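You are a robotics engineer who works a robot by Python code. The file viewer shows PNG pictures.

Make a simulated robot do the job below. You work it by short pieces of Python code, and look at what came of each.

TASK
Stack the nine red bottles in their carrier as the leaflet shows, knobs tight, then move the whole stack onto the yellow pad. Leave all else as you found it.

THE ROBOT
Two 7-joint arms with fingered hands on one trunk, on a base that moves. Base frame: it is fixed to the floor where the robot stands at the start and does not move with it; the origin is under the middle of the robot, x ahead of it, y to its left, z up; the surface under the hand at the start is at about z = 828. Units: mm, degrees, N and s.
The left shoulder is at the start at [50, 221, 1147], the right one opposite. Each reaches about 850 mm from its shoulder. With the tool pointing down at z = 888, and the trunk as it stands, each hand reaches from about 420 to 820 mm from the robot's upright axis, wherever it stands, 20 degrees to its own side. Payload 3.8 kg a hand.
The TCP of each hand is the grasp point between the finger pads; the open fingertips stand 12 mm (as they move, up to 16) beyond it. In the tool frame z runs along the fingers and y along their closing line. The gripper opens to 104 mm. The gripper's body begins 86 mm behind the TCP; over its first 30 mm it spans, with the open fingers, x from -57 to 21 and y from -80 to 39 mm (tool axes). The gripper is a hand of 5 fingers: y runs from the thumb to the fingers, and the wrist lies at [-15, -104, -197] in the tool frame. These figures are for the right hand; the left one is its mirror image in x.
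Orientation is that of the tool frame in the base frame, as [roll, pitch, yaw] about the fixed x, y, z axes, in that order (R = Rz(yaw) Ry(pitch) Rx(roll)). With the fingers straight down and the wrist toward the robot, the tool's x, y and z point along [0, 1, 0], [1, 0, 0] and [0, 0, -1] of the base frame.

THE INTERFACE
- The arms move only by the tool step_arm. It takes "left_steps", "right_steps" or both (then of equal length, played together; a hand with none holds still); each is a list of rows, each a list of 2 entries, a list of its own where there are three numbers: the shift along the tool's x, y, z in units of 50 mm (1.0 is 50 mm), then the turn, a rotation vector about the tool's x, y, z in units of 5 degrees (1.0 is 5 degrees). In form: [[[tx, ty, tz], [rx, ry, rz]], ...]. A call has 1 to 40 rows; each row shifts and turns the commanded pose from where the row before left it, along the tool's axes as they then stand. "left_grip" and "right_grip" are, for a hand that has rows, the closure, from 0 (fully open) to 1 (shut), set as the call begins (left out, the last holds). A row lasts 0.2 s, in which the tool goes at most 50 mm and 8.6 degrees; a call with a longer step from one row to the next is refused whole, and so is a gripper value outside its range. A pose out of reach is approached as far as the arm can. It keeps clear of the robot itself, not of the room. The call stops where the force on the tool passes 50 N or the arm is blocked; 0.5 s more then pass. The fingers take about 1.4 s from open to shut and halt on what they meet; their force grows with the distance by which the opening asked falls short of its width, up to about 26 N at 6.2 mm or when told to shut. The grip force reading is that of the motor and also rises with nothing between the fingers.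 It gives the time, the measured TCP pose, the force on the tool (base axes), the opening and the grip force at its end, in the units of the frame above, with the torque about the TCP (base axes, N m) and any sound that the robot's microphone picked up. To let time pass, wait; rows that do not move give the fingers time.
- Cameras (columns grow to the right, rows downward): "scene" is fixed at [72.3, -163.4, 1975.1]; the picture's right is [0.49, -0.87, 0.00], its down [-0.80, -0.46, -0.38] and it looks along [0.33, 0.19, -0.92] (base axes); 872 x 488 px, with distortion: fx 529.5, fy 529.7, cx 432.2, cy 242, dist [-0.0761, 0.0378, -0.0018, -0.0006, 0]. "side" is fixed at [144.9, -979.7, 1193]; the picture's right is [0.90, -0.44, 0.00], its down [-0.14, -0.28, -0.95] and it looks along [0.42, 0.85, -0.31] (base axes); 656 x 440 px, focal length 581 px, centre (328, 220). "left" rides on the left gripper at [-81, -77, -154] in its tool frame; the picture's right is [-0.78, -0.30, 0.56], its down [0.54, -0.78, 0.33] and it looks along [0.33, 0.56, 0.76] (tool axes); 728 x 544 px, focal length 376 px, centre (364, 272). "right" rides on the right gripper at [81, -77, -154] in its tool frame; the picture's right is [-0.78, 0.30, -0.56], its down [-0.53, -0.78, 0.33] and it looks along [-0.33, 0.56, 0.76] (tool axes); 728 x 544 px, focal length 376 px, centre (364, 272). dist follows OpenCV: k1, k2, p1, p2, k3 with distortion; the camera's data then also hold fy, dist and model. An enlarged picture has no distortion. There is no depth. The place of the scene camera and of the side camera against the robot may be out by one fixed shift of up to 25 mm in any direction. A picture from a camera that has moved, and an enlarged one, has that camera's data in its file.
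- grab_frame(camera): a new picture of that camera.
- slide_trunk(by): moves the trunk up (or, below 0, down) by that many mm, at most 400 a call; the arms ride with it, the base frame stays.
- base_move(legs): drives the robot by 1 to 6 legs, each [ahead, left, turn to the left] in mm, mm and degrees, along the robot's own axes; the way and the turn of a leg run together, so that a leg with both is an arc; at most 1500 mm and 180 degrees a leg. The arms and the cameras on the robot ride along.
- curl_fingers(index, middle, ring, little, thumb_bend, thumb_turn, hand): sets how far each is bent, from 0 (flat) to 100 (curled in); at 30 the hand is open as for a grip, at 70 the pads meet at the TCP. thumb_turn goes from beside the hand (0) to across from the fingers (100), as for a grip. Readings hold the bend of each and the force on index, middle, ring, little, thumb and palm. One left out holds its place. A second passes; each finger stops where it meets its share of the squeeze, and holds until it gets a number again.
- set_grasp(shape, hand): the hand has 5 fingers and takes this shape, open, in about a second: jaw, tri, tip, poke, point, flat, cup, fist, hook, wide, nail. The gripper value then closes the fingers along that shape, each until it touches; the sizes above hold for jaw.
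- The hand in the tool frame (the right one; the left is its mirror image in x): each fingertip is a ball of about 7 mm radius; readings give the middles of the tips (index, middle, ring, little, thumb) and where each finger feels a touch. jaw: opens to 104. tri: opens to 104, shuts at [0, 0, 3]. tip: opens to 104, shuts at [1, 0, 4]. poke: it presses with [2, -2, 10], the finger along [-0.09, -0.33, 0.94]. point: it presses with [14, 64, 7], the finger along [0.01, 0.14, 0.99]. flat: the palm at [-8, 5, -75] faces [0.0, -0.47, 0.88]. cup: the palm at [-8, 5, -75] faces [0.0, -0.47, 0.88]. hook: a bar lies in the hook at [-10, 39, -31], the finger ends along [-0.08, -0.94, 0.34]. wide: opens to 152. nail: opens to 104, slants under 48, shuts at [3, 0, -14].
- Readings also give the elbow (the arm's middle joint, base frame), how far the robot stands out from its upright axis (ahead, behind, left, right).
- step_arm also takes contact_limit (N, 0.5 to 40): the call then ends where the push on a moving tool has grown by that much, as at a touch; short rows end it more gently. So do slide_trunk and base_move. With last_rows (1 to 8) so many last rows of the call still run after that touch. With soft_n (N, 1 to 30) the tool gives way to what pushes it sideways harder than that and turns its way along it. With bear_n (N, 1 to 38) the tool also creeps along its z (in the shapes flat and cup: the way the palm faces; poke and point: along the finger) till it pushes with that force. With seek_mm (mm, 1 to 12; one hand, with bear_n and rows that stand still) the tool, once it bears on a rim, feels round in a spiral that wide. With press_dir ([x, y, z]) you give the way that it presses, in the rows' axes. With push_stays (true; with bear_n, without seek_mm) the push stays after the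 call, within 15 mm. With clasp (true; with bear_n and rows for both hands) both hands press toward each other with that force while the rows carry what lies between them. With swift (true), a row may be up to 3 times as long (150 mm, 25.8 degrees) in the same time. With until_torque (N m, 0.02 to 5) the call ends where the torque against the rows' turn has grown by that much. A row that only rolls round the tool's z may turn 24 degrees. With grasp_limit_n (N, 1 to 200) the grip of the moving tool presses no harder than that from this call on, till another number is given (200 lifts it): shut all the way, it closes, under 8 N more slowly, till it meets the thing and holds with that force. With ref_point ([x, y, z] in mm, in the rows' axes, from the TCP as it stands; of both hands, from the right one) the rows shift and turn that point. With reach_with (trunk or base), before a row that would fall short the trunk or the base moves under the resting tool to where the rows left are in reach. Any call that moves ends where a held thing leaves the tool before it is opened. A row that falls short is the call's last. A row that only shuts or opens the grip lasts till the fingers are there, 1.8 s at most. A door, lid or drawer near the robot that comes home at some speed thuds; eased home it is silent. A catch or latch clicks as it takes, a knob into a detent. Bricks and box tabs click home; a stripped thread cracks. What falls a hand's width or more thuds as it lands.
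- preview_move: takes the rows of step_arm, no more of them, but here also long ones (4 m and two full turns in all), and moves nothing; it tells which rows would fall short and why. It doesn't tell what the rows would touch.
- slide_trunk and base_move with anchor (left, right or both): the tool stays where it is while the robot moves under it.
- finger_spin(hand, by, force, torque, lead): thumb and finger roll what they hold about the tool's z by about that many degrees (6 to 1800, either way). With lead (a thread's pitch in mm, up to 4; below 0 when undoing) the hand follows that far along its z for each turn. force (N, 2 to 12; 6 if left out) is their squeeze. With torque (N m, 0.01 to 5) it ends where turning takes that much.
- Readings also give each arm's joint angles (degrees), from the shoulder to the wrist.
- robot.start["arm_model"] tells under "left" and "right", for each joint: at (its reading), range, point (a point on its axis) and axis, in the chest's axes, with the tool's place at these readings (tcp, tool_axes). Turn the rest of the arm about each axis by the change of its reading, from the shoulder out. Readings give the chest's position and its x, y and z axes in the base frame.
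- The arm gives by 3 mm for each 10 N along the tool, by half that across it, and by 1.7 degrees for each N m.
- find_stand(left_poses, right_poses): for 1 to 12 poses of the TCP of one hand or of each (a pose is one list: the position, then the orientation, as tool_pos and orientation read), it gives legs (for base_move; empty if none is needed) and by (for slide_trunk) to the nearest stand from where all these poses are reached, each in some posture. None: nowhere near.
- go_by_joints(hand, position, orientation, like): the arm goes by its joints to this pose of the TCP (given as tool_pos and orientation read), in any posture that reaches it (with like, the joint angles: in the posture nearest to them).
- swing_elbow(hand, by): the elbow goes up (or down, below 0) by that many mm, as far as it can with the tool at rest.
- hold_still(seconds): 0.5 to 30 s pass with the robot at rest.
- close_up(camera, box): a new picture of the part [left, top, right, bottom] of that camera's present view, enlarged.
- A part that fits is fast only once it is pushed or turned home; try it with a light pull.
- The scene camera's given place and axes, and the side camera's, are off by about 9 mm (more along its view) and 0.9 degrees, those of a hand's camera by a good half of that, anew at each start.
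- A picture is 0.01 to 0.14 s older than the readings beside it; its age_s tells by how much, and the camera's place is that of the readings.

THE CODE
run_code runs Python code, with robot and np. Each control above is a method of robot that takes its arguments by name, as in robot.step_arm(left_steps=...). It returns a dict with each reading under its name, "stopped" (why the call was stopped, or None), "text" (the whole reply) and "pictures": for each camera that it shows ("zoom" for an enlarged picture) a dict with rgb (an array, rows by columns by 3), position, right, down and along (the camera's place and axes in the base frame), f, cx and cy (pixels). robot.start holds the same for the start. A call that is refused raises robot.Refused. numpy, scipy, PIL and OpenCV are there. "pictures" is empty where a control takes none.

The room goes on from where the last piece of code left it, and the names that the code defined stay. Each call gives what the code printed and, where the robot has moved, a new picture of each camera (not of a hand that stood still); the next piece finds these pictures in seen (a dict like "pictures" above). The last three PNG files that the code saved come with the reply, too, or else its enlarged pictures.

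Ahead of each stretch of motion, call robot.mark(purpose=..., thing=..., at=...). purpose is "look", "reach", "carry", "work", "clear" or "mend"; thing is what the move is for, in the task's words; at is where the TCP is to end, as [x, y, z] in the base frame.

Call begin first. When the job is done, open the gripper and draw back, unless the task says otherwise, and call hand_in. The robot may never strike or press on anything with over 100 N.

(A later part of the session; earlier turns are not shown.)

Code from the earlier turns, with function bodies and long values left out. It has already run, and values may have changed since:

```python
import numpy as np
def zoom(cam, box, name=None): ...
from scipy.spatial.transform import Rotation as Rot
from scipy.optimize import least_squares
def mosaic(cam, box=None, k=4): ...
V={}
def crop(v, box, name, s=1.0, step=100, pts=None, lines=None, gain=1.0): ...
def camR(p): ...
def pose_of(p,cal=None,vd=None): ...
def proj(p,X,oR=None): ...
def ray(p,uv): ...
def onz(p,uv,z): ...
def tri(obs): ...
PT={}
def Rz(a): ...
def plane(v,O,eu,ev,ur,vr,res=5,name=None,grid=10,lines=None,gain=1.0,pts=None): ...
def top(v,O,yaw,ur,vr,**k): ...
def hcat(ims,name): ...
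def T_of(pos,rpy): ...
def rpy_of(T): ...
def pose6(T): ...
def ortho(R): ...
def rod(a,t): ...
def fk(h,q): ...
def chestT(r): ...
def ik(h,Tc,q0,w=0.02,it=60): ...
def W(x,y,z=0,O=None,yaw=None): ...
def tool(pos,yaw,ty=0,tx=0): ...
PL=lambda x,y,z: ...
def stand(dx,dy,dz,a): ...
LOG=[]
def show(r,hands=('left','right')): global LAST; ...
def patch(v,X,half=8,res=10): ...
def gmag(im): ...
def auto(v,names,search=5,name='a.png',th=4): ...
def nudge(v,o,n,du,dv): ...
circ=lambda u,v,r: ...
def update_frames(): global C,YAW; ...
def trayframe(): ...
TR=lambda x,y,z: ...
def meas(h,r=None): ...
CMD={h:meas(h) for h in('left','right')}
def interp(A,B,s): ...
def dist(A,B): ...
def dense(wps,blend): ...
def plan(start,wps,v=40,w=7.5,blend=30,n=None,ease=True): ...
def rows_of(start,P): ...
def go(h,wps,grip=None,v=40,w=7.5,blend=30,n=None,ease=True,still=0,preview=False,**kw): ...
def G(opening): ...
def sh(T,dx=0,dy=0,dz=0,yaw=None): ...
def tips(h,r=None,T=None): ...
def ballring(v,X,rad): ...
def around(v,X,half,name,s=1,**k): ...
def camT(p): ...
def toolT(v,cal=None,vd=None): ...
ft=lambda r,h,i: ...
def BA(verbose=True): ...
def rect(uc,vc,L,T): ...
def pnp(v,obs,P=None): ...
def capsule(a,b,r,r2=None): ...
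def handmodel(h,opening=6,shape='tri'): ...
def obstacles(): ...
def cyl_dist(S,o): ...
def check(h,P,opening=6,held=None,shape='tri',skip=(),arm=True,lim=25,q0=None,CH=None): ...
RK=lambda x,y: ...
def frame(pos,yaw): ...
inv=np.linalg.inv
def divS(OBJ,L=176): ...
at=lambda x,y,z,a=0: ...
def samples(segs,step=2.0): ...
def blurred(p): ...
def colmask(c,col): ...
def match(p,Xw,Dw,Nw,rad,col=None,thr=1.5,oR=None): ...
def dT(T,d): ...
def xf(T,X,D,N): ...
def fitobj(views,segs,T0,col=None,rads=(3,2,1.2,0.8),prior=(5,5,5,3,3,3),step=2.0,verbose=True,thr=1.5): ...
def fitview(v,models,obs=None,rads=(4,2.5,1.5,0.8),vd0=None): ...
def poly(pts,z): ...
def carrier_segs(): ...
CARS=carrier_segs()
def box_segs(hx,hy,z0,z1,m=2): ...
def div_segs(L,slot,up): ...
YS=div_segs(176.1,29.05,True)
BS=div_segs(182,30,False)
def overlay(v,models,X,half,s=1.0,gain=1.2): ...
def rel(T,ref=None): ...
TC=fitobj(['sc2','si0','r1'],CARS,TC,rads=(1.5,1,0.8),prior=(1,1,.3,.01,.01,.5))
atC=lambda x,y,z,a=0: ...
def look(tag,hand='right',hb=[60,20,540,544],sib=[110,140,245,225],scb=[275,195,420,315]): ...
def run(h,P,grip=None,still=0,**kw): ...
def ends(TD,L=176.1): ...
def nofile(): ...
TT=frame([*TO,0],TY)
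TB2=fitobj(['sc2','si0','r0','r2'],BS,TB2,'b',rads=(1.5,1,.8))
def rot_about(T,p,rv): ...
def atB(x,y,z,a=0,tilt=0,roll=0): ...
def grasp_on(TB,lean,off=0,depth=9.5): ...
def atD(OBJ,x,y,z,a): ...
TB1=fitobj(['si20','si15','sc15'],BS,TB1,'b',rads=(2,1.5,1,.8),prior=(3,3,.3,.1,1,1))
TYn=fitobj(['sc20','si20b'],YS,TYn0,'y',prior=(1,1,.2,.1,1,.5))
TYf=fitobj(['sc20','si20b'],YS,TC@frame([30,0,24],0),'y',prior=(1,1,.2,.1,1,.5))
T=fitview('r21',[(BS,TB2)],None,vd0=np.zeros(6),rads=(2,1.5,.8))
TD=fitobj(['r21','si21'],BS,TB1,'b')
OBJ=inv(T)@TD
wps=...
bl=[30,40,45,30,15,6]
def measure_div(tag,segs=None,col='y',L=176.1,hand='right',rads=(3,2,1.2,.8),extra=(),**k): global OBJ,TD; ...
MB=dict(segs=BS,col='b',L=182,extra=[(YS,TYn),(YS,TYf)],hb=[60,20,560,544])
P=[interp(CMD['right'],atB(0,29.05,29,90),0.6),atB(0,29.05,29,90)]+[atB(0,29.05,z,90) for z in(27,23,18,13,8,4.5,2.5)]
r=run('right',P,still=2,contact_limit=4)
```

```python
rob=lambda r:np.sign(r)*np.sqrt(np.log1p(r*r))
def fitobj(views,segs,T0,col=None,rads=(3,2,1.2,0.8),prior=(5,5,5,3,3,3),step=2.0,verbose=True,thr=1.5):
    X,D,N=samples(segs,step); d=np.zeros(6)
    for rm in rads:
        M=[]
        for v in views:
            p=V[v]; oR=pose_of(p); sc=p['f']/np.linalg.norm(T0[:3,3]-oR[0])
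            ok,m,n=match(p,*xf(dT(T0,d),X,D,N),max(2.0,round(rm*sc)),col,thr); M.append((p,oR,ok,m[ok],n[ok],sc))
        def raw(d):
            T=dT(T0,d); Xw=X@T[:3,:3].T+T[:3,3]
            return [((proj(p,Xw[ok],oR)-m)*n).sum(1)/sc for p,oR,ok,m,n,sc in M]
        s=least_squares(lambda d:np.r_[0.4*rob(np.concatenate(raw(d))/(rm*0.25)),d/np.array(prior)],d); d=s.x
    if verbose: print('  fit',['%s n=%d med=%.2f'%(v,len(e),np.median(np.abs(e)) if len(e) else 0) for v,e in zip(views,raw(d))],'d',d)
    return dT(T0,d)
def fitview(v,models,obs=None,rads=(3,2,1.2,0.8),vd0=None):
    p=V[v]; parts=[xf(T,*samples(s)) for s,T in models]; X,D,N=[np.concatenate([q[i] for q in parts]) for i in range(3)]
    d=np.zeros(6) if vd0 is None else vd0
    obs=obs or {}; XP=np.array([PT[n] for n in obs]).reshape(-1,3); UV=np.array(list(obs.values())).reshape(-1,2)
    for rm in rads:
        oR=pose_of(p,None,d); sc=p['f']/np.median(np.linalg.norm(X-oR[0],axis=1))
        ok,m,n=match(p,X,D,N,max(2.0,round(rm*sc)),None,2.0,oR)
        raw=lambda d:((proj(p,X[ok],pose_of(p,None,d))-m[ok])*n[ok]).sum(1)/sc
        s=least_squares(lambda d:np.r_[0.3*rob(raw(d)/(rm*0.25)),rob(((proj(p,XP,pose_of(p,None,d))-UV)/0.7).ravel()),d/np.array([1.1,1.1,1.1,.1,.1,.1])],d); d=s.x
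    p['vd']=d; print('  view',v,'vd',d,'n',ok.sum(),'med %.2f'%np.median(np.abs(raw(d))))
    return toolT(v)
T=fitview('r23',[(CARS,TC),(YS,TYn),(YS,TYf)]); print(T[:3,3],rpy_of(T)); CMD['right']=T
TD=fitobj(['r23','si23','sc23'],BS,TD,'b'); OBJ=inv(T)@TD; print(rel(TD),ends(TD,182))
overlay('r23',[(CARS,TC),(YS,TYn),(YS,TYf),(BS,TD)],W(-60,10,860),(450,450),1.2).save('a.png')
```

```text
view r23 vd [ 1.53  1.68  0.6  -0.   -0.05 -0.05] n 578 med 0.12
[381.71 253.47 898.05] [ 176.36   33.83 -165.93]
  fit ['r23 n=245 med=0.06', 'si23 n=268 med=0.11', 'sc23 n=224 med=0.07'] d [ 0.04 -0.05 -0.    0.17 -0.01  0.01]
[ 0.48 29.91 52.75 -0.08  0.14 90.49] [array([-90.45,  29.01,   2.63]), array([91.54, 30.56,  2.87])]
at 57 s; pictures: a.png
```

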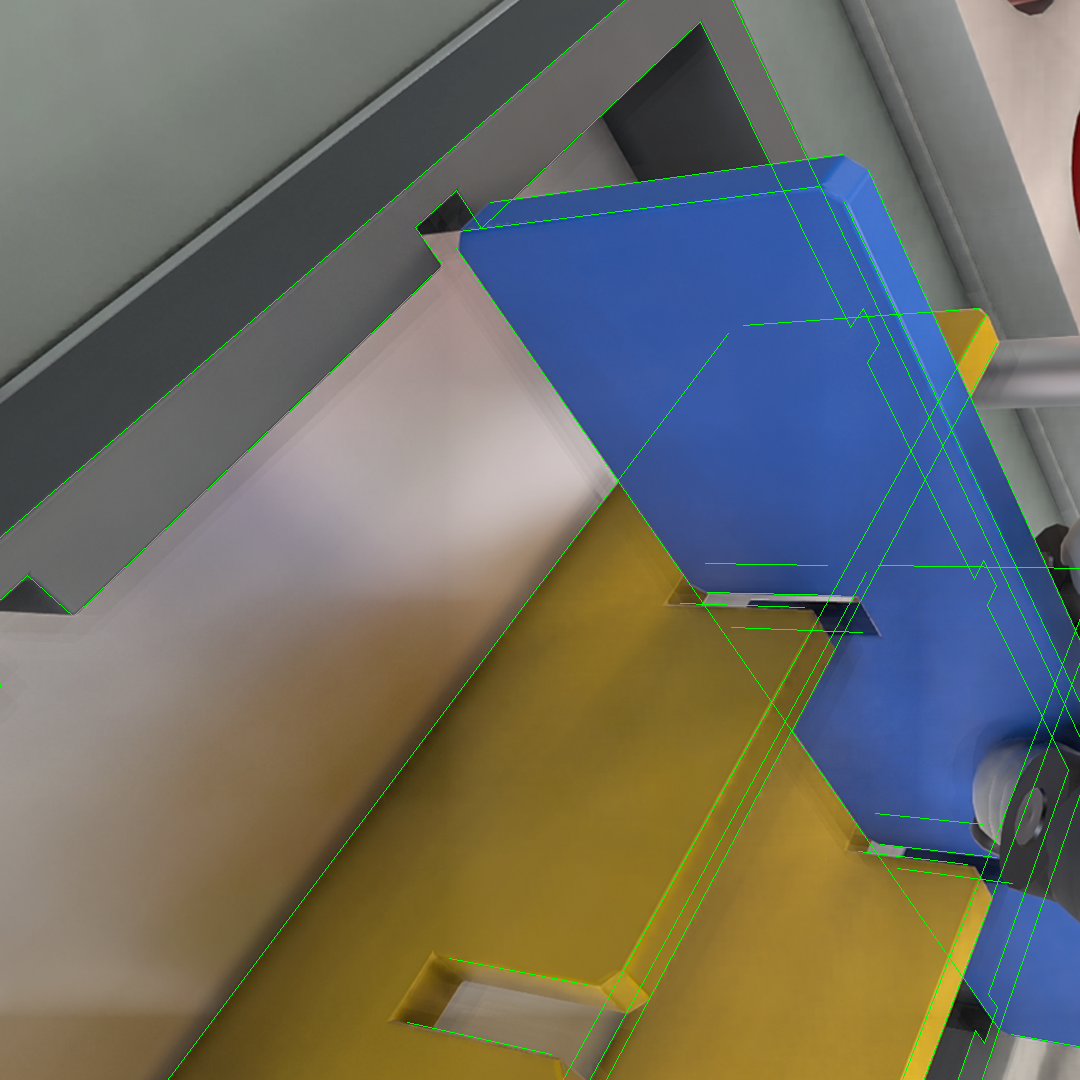

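```python
r=run('right',[atB(0.1,29.05,1.5,89.95)],still=2)
measure_div('24',**MB);
```

```text
t 58.1 stopped: None
  right [381.0, 250.8, 896.2] [176.2, 33.8, -166.5] F [-0.3, 1.2, 0.1] M [0.01, 0.03, -0.02] gap 0.7 gf 19.8 ff [8.4, 10.9, 0.0, 0.0, 19.3, 0.0] q [107.7, 16.4, -128.2, 98.2, -144.0, 9.6, -155.5]
   ["right joints allow a turn about the tool's z of: [20.0, -30.0]"]
   rows 3 meas-cmd [-0.44 -1.81 -0.61]
  view r24 vd [ 0.75 -0.4  -0.57 -0.04  0.09 -0.01] n 364 med 0.28
  tool-cmd [-1.57 -0.83 -2.72] [-0.25  0.11  0.05]
  fit ['r24 n=74 med=0.28', 'si24 n=94 med=0.34', 'sc24 n=26 med=0.27'] d [ 0.73  0.39  1.08 -2.64  1.87  2.54]
  fitted [-0.77 28.75 49.86  2.39  2.56 92.6 ] [array([-93.58,  22.47,   3.74]), array([88.09, 30.37, -3.83])]
at 58 s; pictures: scene, side, b.png
```

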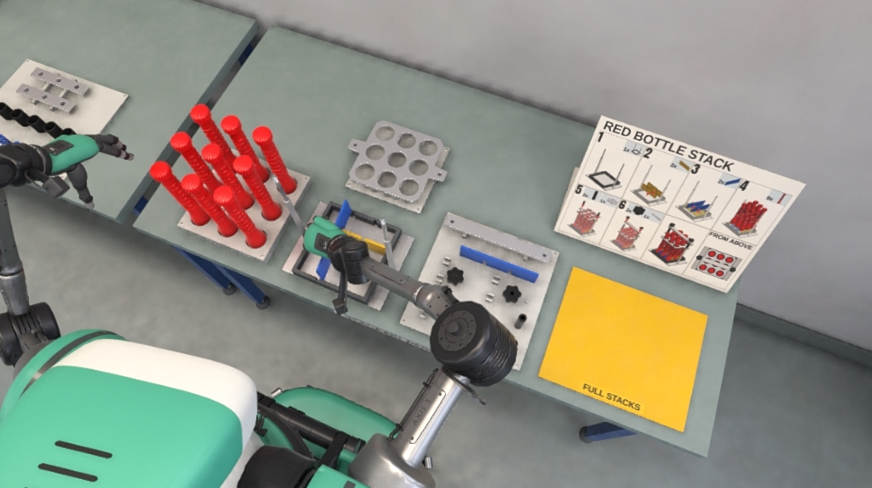

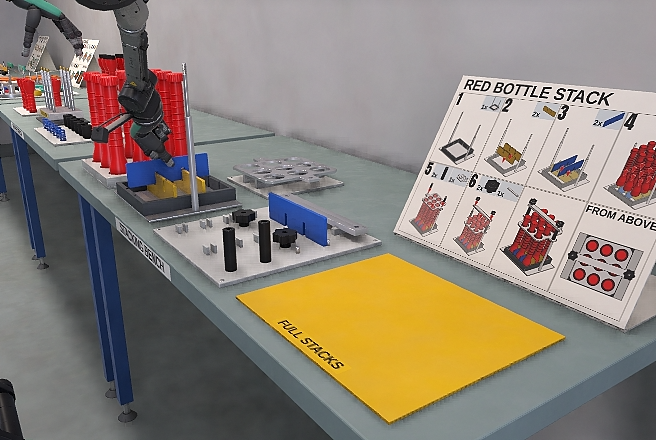

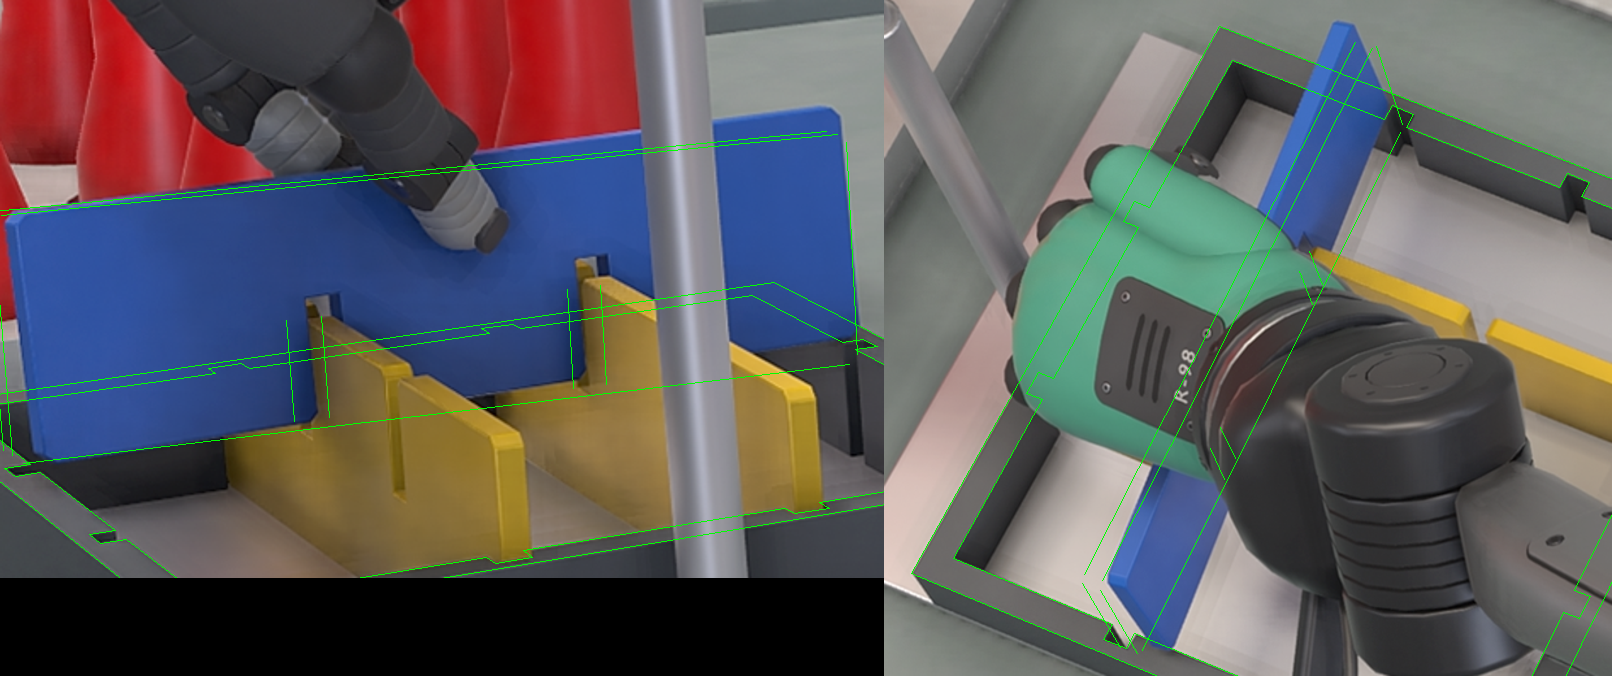

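```python
print(LAST['right_fingertips'],LAST['right_bend']); print(LOG[-2]['right_fingertips'])
vs=look('25',hb=[60,20,560,544])
print(V['r24']['position'],V['r25']['position'])
T=fitview('r25',[(CARS,TC),(YS,TYn),(YS,TYf)]); print(T[:3,3],rpy_of(T))
TD=fitobj(['si25','sc25','r25'],BS,TC@frame([0,29,52],97),'b',rads=(6,4,3,2,1.2,.8)); print(rel(TD),ends(TD,182))
hcat([overlay('r25',[(CARS,TC),(YS,TYn),(YS,TYf),(BS,TD)],W(-60,10,860),(450,450),1),overlay('sc25',[(CARS,TC),(BS,TD)],TD[:3,3]+[0,0,-25],(280,300),1.4)],'a.png');
```

```text
[[9.1, 5.8, 3.8], [-9.0, 6.1, 3.6], [-25.7, -5.1, -66.2], [-37.0, -6.0, -71.0], [-1.8, -9.4, 2.2]] [70.0, 70.0, 100.0, 100.0, 68.0, 100.0]
[[7.5, 7.7, 3.6], [-8.7, 6.2, 3.7], [-25.7, -5.1, -66.2], [-37.0, -6.0, -71.0], [1.1, -9.6, 1.7]]
[253.9 133.  973.7] [253.9 133.  973.7]
  view r25 vd [ 0.73 -0.41 -0.57 -0.03  0.09 -0.02] n 364 med 0.28
[379.84 251.76 894.09] [ 176.43   33.6  -166.38]
  fit ['si25 n=286 med=0.14', 'sc25 n=219 med=0.11', 'r25 n=57 med=0.46'] d [ 1.29  0.67  0.62 -4.98  0.16 -0.02]
[ 1.37 29.51 52.62  1.39  4.79 97.04] [array([-89.63,  14.24,   5.  ]), array([90.99, 36.19,  0.62])]
at 58 s; pictures: a.png
```

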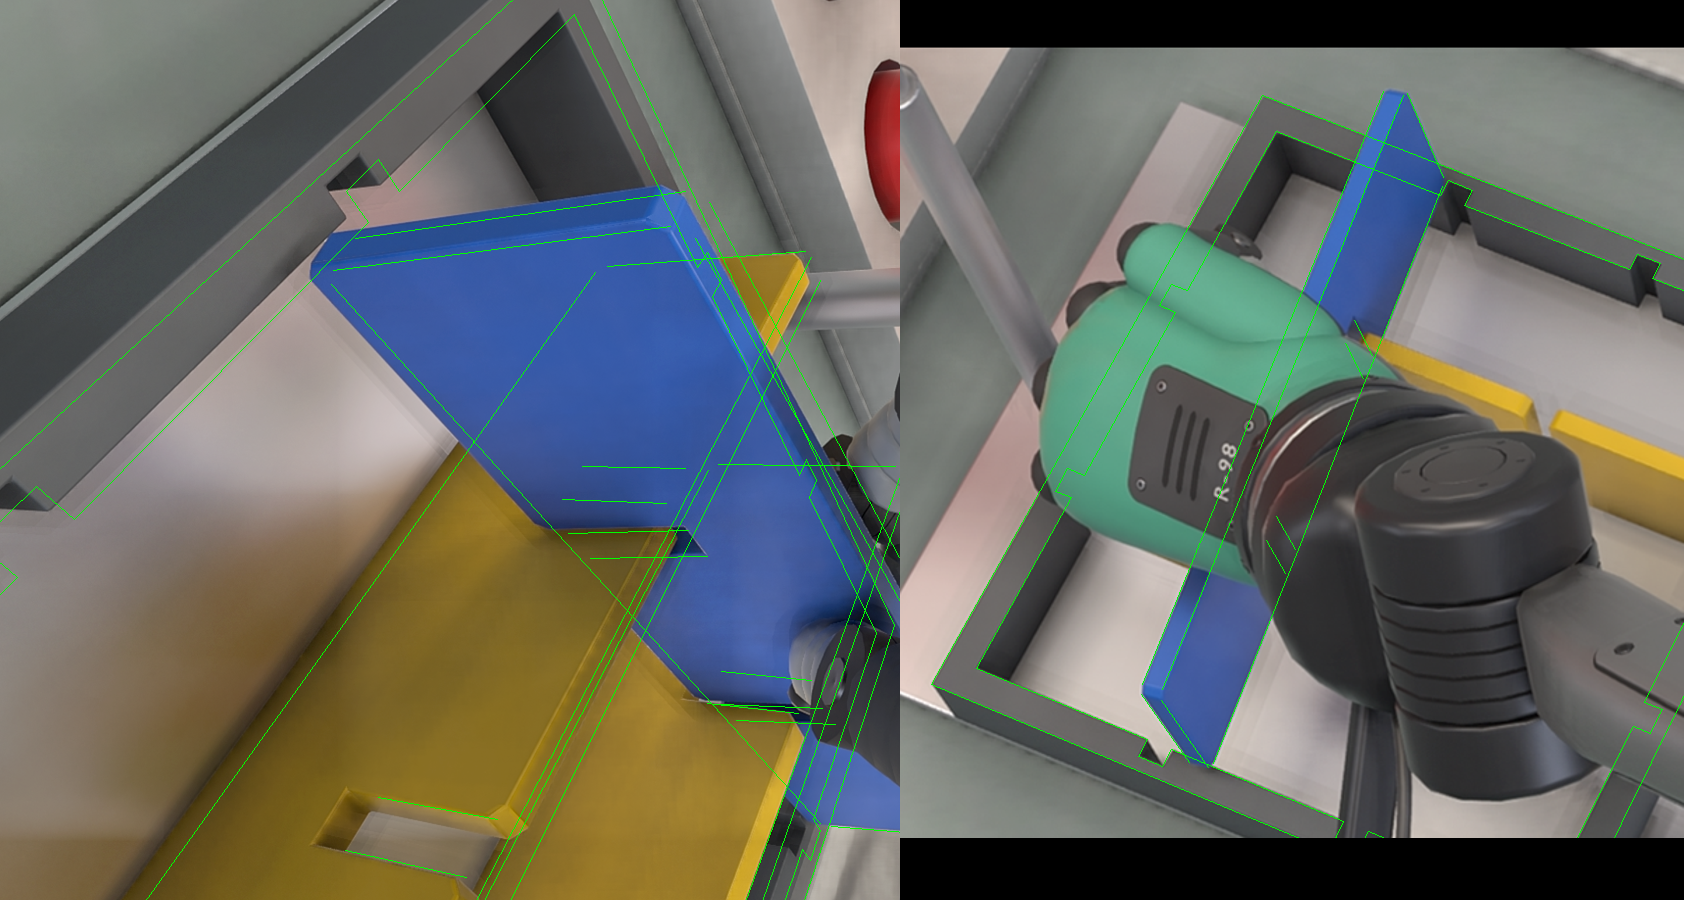

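```python
def fitview2(v,models,guess,**k):
    """start from the tool pose that the commands predict"""
    p=V[v]; T0=toolT(v,vd=np.zeros(6)); o0=np.array(p['position'])
    G_=guess.copy(); G_[:3,:3]=T0[:3,:3]
    best=None
    for s in(1,0):
        vd=np.r_[(G_[:3,3]-T0[:3,3])*s,0,0,0]
        T=fitview(v,models,vd0=vd,**k); 
        parts=[xf(T_,*samples(s_)) for s_,T_ in models]; X,D,N=[np.concatenate([q[i] for q in parts]) for i in range(3)]
        ok,m,n=match(p,X,D,N,3.0,None,2.0); sc=(np.abs(((proj(p,X)-m)*n).sum(1))[ok]<1.0).sum()
        if best is None or sc>best[0]: best=(sc,p['vd'].copy())
    p['vd']=best[1]; return toolT(v)
g=T_of([381.3,252.7,896.8],LAST['right_orientation'])
T=fitview2('r25',[(CARS,TC),(YS,TYn),(YS,TYf)],g); print(T[:3,3],rpy_of(T)); CMD['right']=T
TD=fitobj(['si25','sc25','r25'],BS,TD,'b'); print(rel(TD),ends(TD,182)); OBJ=inv(T)@TD
tgt=atB(0.1,29.05,2.5,90)
r=go('right',[tgt],n=3,still=3,grasp_limit_n=200); print(r['right_fingertips'])
def measure_div(tag,segs=None,col='y',L=176.1,hand='right',rads=(3,2,1.2,.8),extra=(),**k):
    global TD,OBJ
    vs=look(tag,hand,**k)
    T=fitview2(vs[0],[(CARS,TC)]+list(extra),CMD[hand]); print('  tool-cmd',T[:3,3]-CMD[hand][:3,3],np.degrees(Rot.from_matrix(T[:3,:3]@CMD[hand][:3,:3].T).as_rotvec())); CMD[hand]=T
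    TD=fitobj(vs,segs or YS,T@OBJ,col,rads=rads); OBJ=inv(T)@TD; print('  fitted',rel(TD),ends(TD,L))
    hcat([overlay(vs[1],[(CARS,TC),(segs or YS,TD)],TD[:3,3]+[0,0,-25],(280,170),1.6),overlay(vs[2],[(CARS,TC),(segs or YS,TD)],TD[:3,3]+[0,0,-25],(280,260),1.3)],'b.png')
    return vs
measure_div('26',rads=(6,4,3,2,1.2,.8),**MB);
```

```text
view r25 vd [ 1.62  0.18  1.01  0.08 -0.14 -0.08] n 624 med 0.16
  view r25 vd [ 0.73 -0.41 -0.57 -0.03  0.09 -0.02] n 364 med 0.28
[381.19 252.38 896.43] [ 176.36   33.86 -166.48]
  fit ['si25 n=280 med=0.14', 'sc25 n=220 med=0.08', 'r25 n=227 med=0.08'] d [-0.05 -0.05 -0.1   0.11 -0.09 -0.03]
[ 1.31 29.46 52.53  1.27  4.71 97.  ] [array([-89.61,  14.33,   4.72]), array([91.03, 36.18,  0.7 ])]
t 59.4 stopped: None
  right [379.9, 252.5, 895.7] [170.8, 34.9, -176.6] F [-0.8, -0.3, -0.6] M [-0.03, 0.02, 0.0] gap 0.2 gf 25.9 ff [9.7, 14.1, 0.1, 0.0, 23.7, 0.1] q [96.4, 23.3, -117.0, 101.6, -154.3, 20.4, -152.9]
   ["right joints allow a turn about the tool's z of: [10.0, -30.0]"]
   rows 6 meas-cmd [-0.22 -0.53 -0.69] [-0.18  0.02 -0.04]
[[9.2, 4.7, 2.4], [-10.4, 6.5, 3.8], [-25.7, -5.1, -66.2], [-37.0, -6.0, -71.0], [-2.8, -8.5, 1.4]]
  view r26 vd [ 1.03  0.86 -0.28 -0.03 -0.13 -0.  ] n 536 med 0.11
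  view r26 vd [ 1.03  0.86 -0.29 -0.03 -0.13 -0.  ] n 535 med 0.11
  tool-cmd [ 0.    0.13 -0.1 ] [-0.21 -0.1   0.02]
  fit ['r26 n=218 med=0.10', 'si26 n=268 med=0.14', 'sc26 n=222 med=0.10'] d [ 1.37  0.39  0.87 -2.71  0.05  2.58]
  fitted [ 1.51 29.43 53.28  0.38  2.89 92.61] [array([-89.61,  22.79,   3.94]), array([92.2 , 31.01,  2.74])]
at 59 s; pictures: scene, right, side, b.png
```

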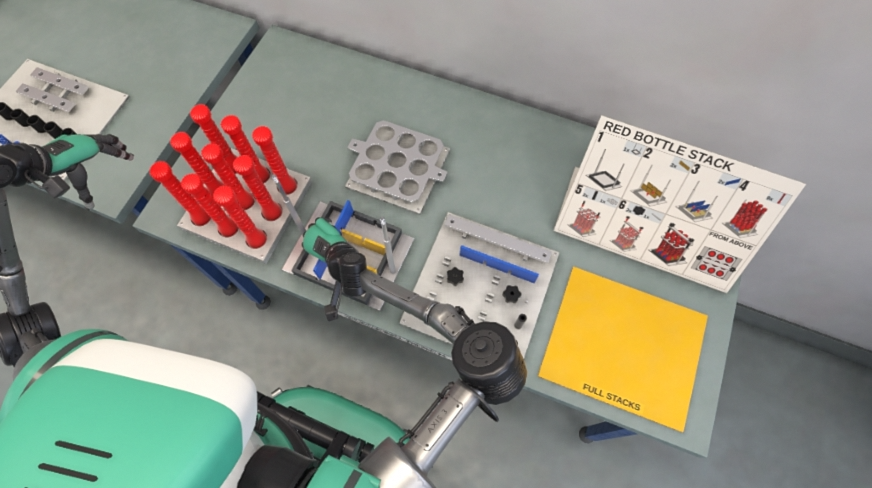

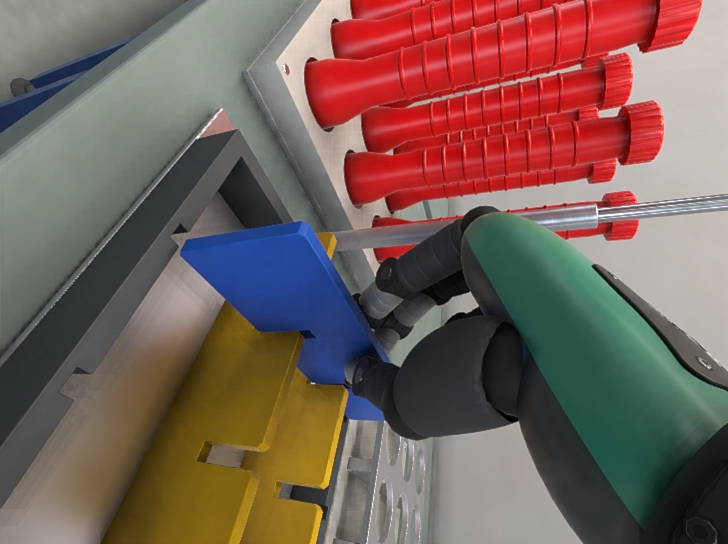

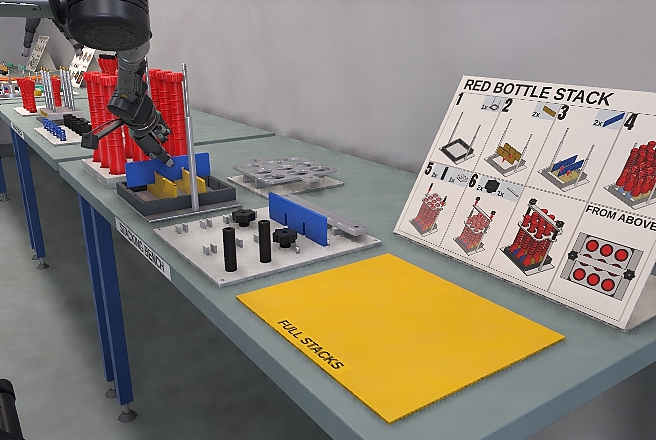

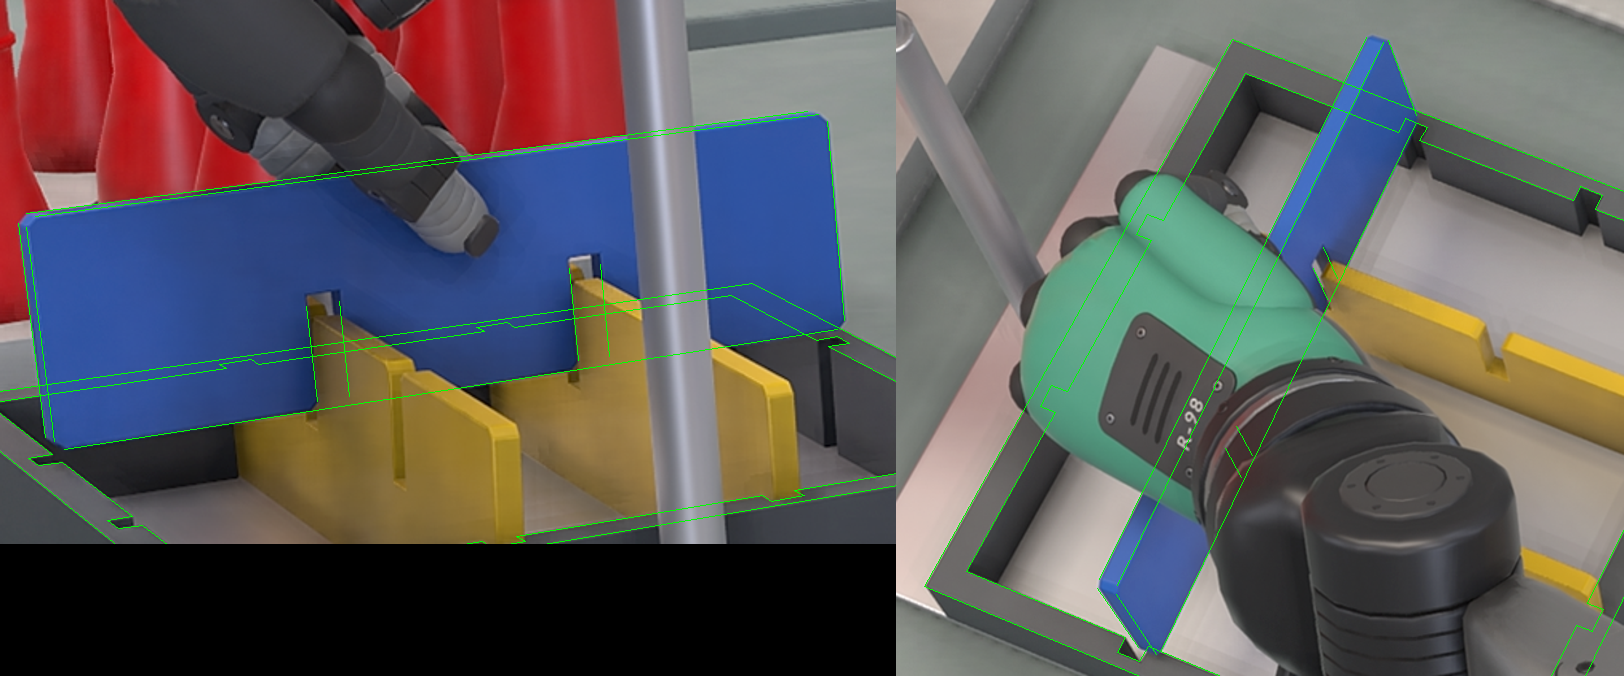

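```python
r=go('right',[atB(0.1,29.05,2.0,90)],n=2,still=3); print(r['right_fingertips'])
measure_div('27',rads=(5,3,2,1.2,.8),**MB);
```

```text
t 60.9 stopped: None
  right [379.1, 253.7, 896.6] [167.0, 34.7, 178.9] F [-0.4, -0.8, -0.3] M [0.0, 0.01, -0.04] gap 0.2 gf 26.1 ff [10.1, 12.7, 0.1, 0.0, 22.7, 0.1] q [90.9, 25.9, -112.3, 102.8, -160.1, 23.0, -150.6]
   ["right joints allow a turn about the tool's z of: [10.0, -30.0]"]
   rows 5 meas-cmd [0.31 0.36 1.55] [0.24 0.33 0.22]
[[9.9, 5.0, 3.4], [-10.0, 5.6, 4.0], [-25.7, -5.1, -66.2], [-37.0, -6.0, -71.0], [-2.1, -9.5, 1.7]]
  view r27 vd [ 0.6   0.44  0.77  0.    0.04 -0.  ] n 594 med 0.16
  view r27 vd [ 0.6   0.44  0.76  0.    0.04 -0.  ] n 598 med 0.16
  tool-cmd [-0.18 -0.86  0.97] [0.2  0.2  0.15]
  fit ['r27 n=222 med=0.13', 'si27 n=281 med=0.15', 'sc27 n=181 med=0.22'] d [-0.95  0.04 -1.24  2.37 -0.74  0.55]
  fitted [-1.09 28.35 51.71 -0.88 -2.47 90.72] [array([-91.33,  29.43,   0.37]), array([90.63, 31.59,  3.15])]
at 61 s; pictures: scene, right, side, b.png
```

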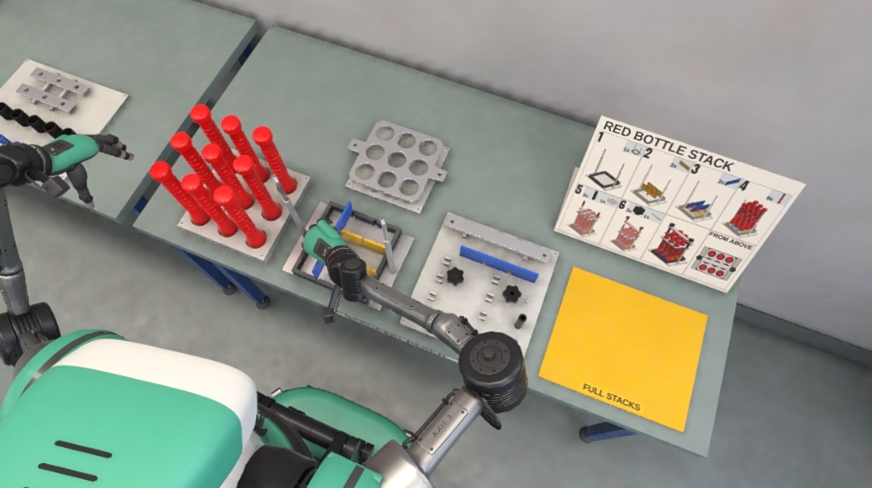

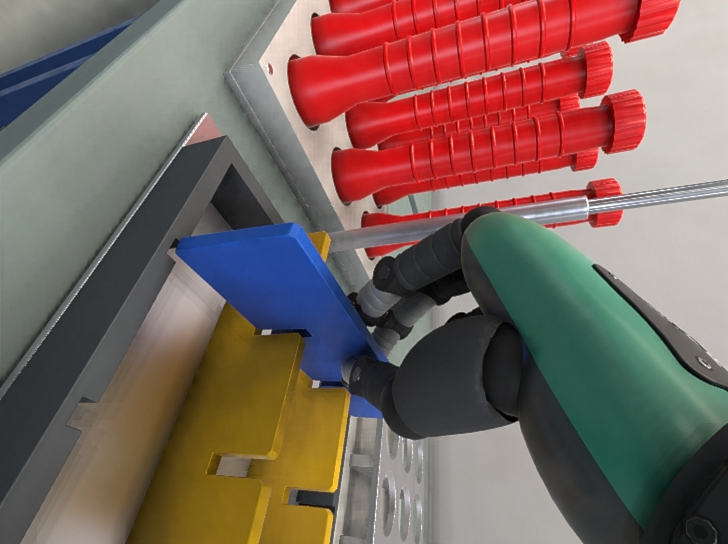

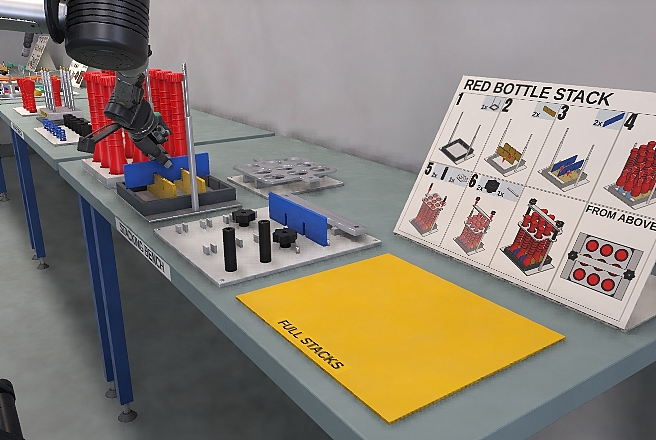

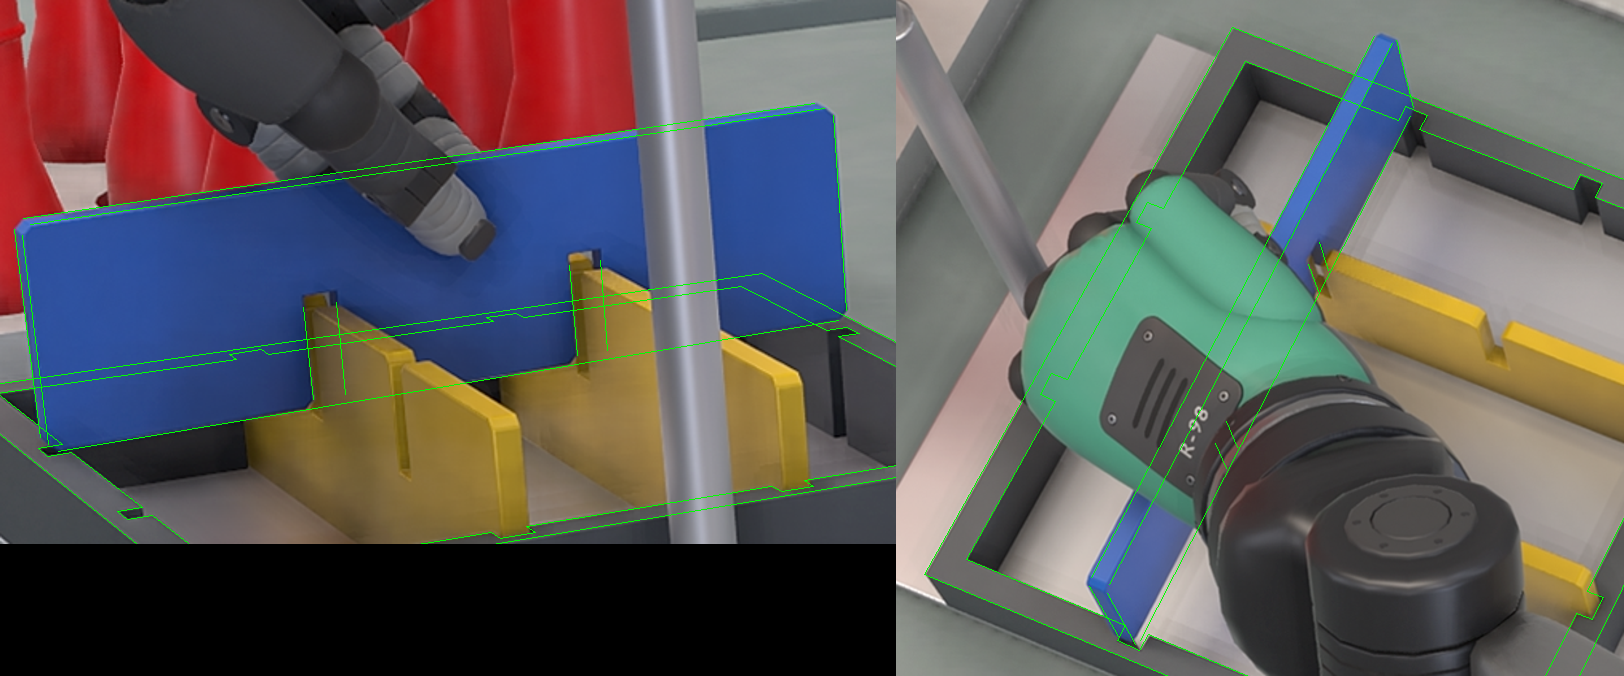

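```python
def atE(near,far,tilt=0,L=182):
    """pose with the lower edge's two ends at these carrier-frame points"""
    a,b=np.array(near,float),np.array(far,float); y=(a-b)/np.linalg.norm(a-b); x=np.cross(y,[0,0,1]);x/=np.linalg.norm(x); z=np.cross(x,y)
    T=np.eye(4);T[:3,:3]=np.c_[x,y,z]@Rot.from_euler('y',tilt,degrees=True).as_matrix();T[:3,3]=(a+b)/2
    return TC@T@frame([0,0,50],0)@inv(OBJ)
print(rel(atE([-91.33,29.43,.37],[90.63,31.59,3.15],-2.47)@OBJ))
P=[atE([-91.1,29.2,-1.0],[90.9,31.0,2.4],-2.2),atE([-90.9,29.1,-2.2],[91.1,29.9,1.8],-1.4),atE([-90.9,29.05,-2.5],[91.1,29.05,1.5],-0.5)]
r=run('right',P,still=3,contact_limit=4); print(r['right_fingertips'])
measure_div('28',rads=(5,3,2,1.2,.8),**MB);
```

```text
[-1.09 28.35 51.71 -0.88 -2.47 90.72]
t 62.1 stopped: stopped in row 4 (right hand): the force on the tool changed by as much as was asked; the commanded pose now lies on the row's line, as far along as the tool got
  right [380.9, 252.3, 895.9] [168.2, 35.5, 178.9] F [2.0, -1.1, 2.1] M [0.0, -0.06, 0.04] gap 0.3 gf 25.8 ff [10.5, 13.0, 0.0, 0.0, 23.1, 0.0] q [91.3, 25.2, -112.5, 102.7, -159.8, 24.4, -150.8]
   ["right joints allow a turn about the tool's z of: [10.0, -30.0]", "stopped in row 4 (right hand): the force on the tool changed by as much as was asked; the commanded pose now lies on the row's line, as far along as the tool got"]
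   rows 6 meas-cmd [ 2.12 -0.2   2.17]
[[9.7, 6.7, 4.0], [-9.5, 3.9, 2.6], [-25.7, -5.1, -66.2], [-37.0, -6.0, -71.0], [3.1, -8.5, 1.9]]
  view r28 vd [-0.66 -1.18  1.97 -0.02  0.06 -0.05] n 578 med 0.17
  view r28 vd [-0.73 -0.36  1.81 -0.06  0.03 -0.06] n 544 med 0.25
  tool-cmd [-0.38 -0.44  0.89] [-0.03  0.08 -0.06]
  fit ['r28 n=76 med=0.33', 'si28 n=145 med=0.13', 'sc28 n=45 med=0.34'] d [ 0.51 -1.18 -1.04  6.16  3.58 -2.51]
  fitted [ 1.   26.38 51.49  1.62 -7.91 87.29] [array([-90.97,  37.26,   4.53]), array([90.79, 29.38, -0.57])]
at 62 s; pictures: scene, side, b.png
```

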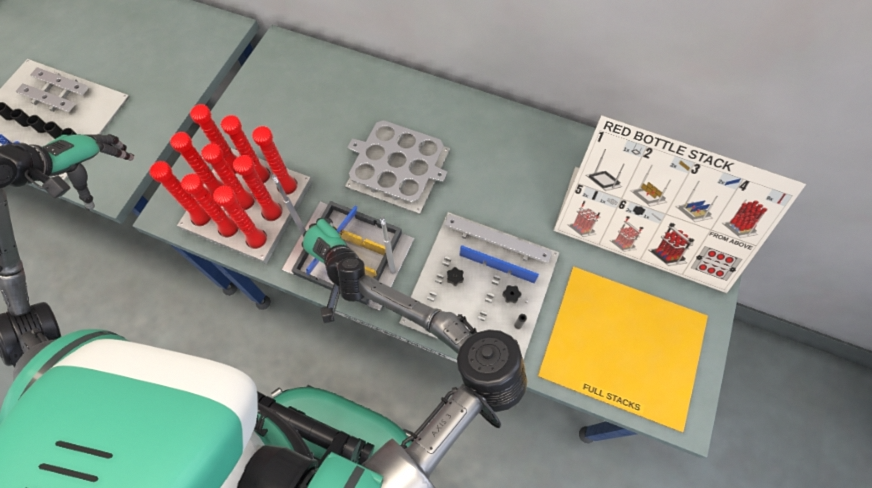

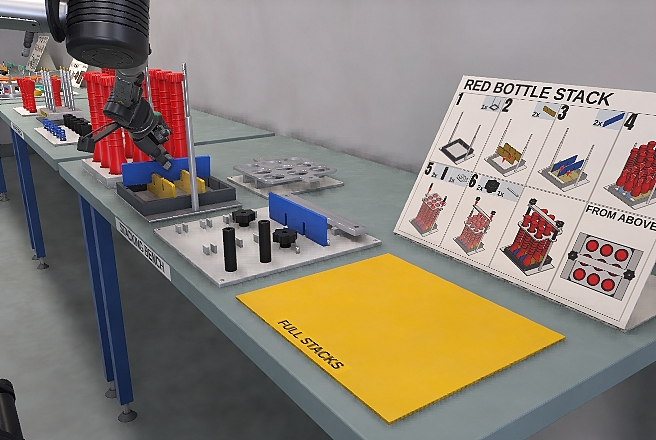

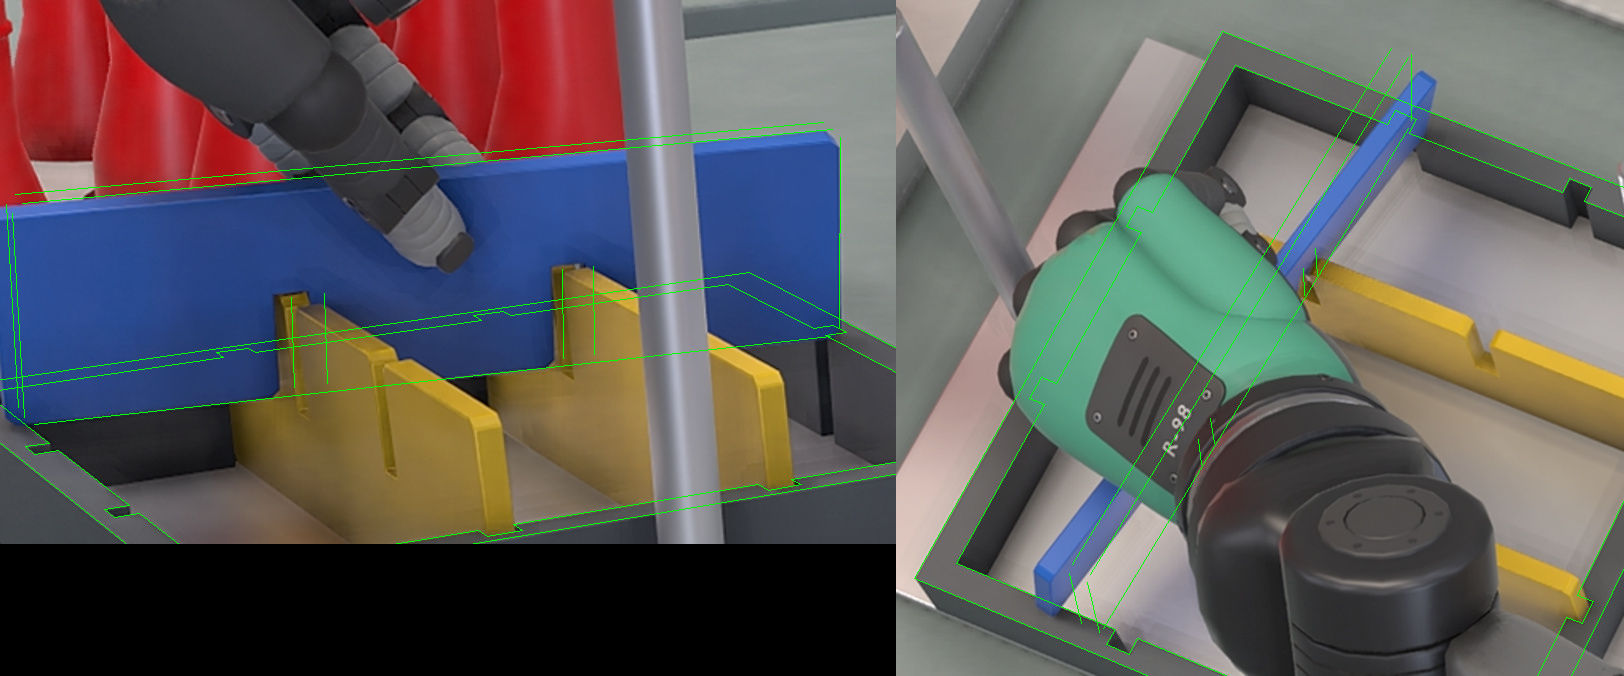

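```python
r=run('right',[sh(CMD['right'],dz=1),sh(CMD['right'],dz=2)],still=4,grasp_limit_n=7); print(r['right_fingertips'])
vs=look('29',hb=[60,20,560,544])
T=fitview2('r29',[(CARS,TC),(YS,TYn),(YS,TYf)],CMD['right']); CMD['right']=T
def score(views,segs,T,col):
    X,D,N=samples(segs); n_=0
    for v in views:
        p=V[v]; Xw,Dw,Nw=xf(T,X,D,N); ok,m,n=match(p,Xw,Dw,Nw,3.0,col); n_+=(np.abs(((proj(p,Xw)-m)*n).sum(1))[ok]<1.2).sum()
    return n_
def multi(views,segs,Ts,col,**k):
    R=[fitobj(views,segs,T,col,verbose=False,**k) for T in Ts]; sc=[score(views,segs,T,col) for T in R]; print('  scores',sc)
    return R[int(np.argmax(sc))]
base=TC@frame([0,29,53],90)
TD=multi(vs,BS,[rot_about(base,T[:3,3],T[:3,2]*a) for a in(-5,0,5,10,15,20)],'b',rads=(6,4,3,2,1.2,.8),prior=(10,10,10,8,8,8))
OBJ=inv(T)@TD; print(rel(TD),ends(TD,182))
hcat([overlay(vs[1],[(CARS,TC),(BS,TD)],TD[:3,3]+[0,0,-25],(280,170),1.6),overlay(vs[2],[(CARS,TC),(BS,TD)],TD[:3,3]+[0,0,-25],(280,260),1.3)],'b.png');
```

```text
t 63.6 stopped: None
  right [379.4, 254.0, 896.4] [168.2, 35.3, 179.1] F [0.7, 0.3, -0.3] M [-0.02, 0.0, -0.01] gap 0.3 gf 6.9 ff [2.6, 3.7, 0.1, 0.0, 6.5, 0.0] q [91.7, 25.2, -112.7, 102.9, -159.4, 24.4, -150.8]
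   ["right joints allow a turn about the tool's z of: [10.0, -30.0]"]
   rows 6 meas-cmd [-1.12  2.14 -2.39]
[[8.6, 6.0, 4.0], [-9.6, 6.1, 4.2], [-25.0, -3.3, -65.1], [-37.0, -6.0, -71.0], [0.4, -10.9, 3.0]]
  view r29 vd [ 0.94 -0.85  1.32 -0.01  0.06 -0.06] n 625 med 0.16
  view r29 vd [ 0.94 -0.84  1.33 -0.02  0.06 -0.05] n 625 med 0.16
  scores [np.int64(594), np.int64(594), np.int64(597), np.int64(597), np.int64(227), np.int64(176)]
[-1.3  27.6  50.68 -0.28 -7.02 86.8 ] [array([-91.57,  38.83,   0.61]), array([90.14, 28.55,  1.5 ])]
at 64 s; pictures: scene, side, b.png
```

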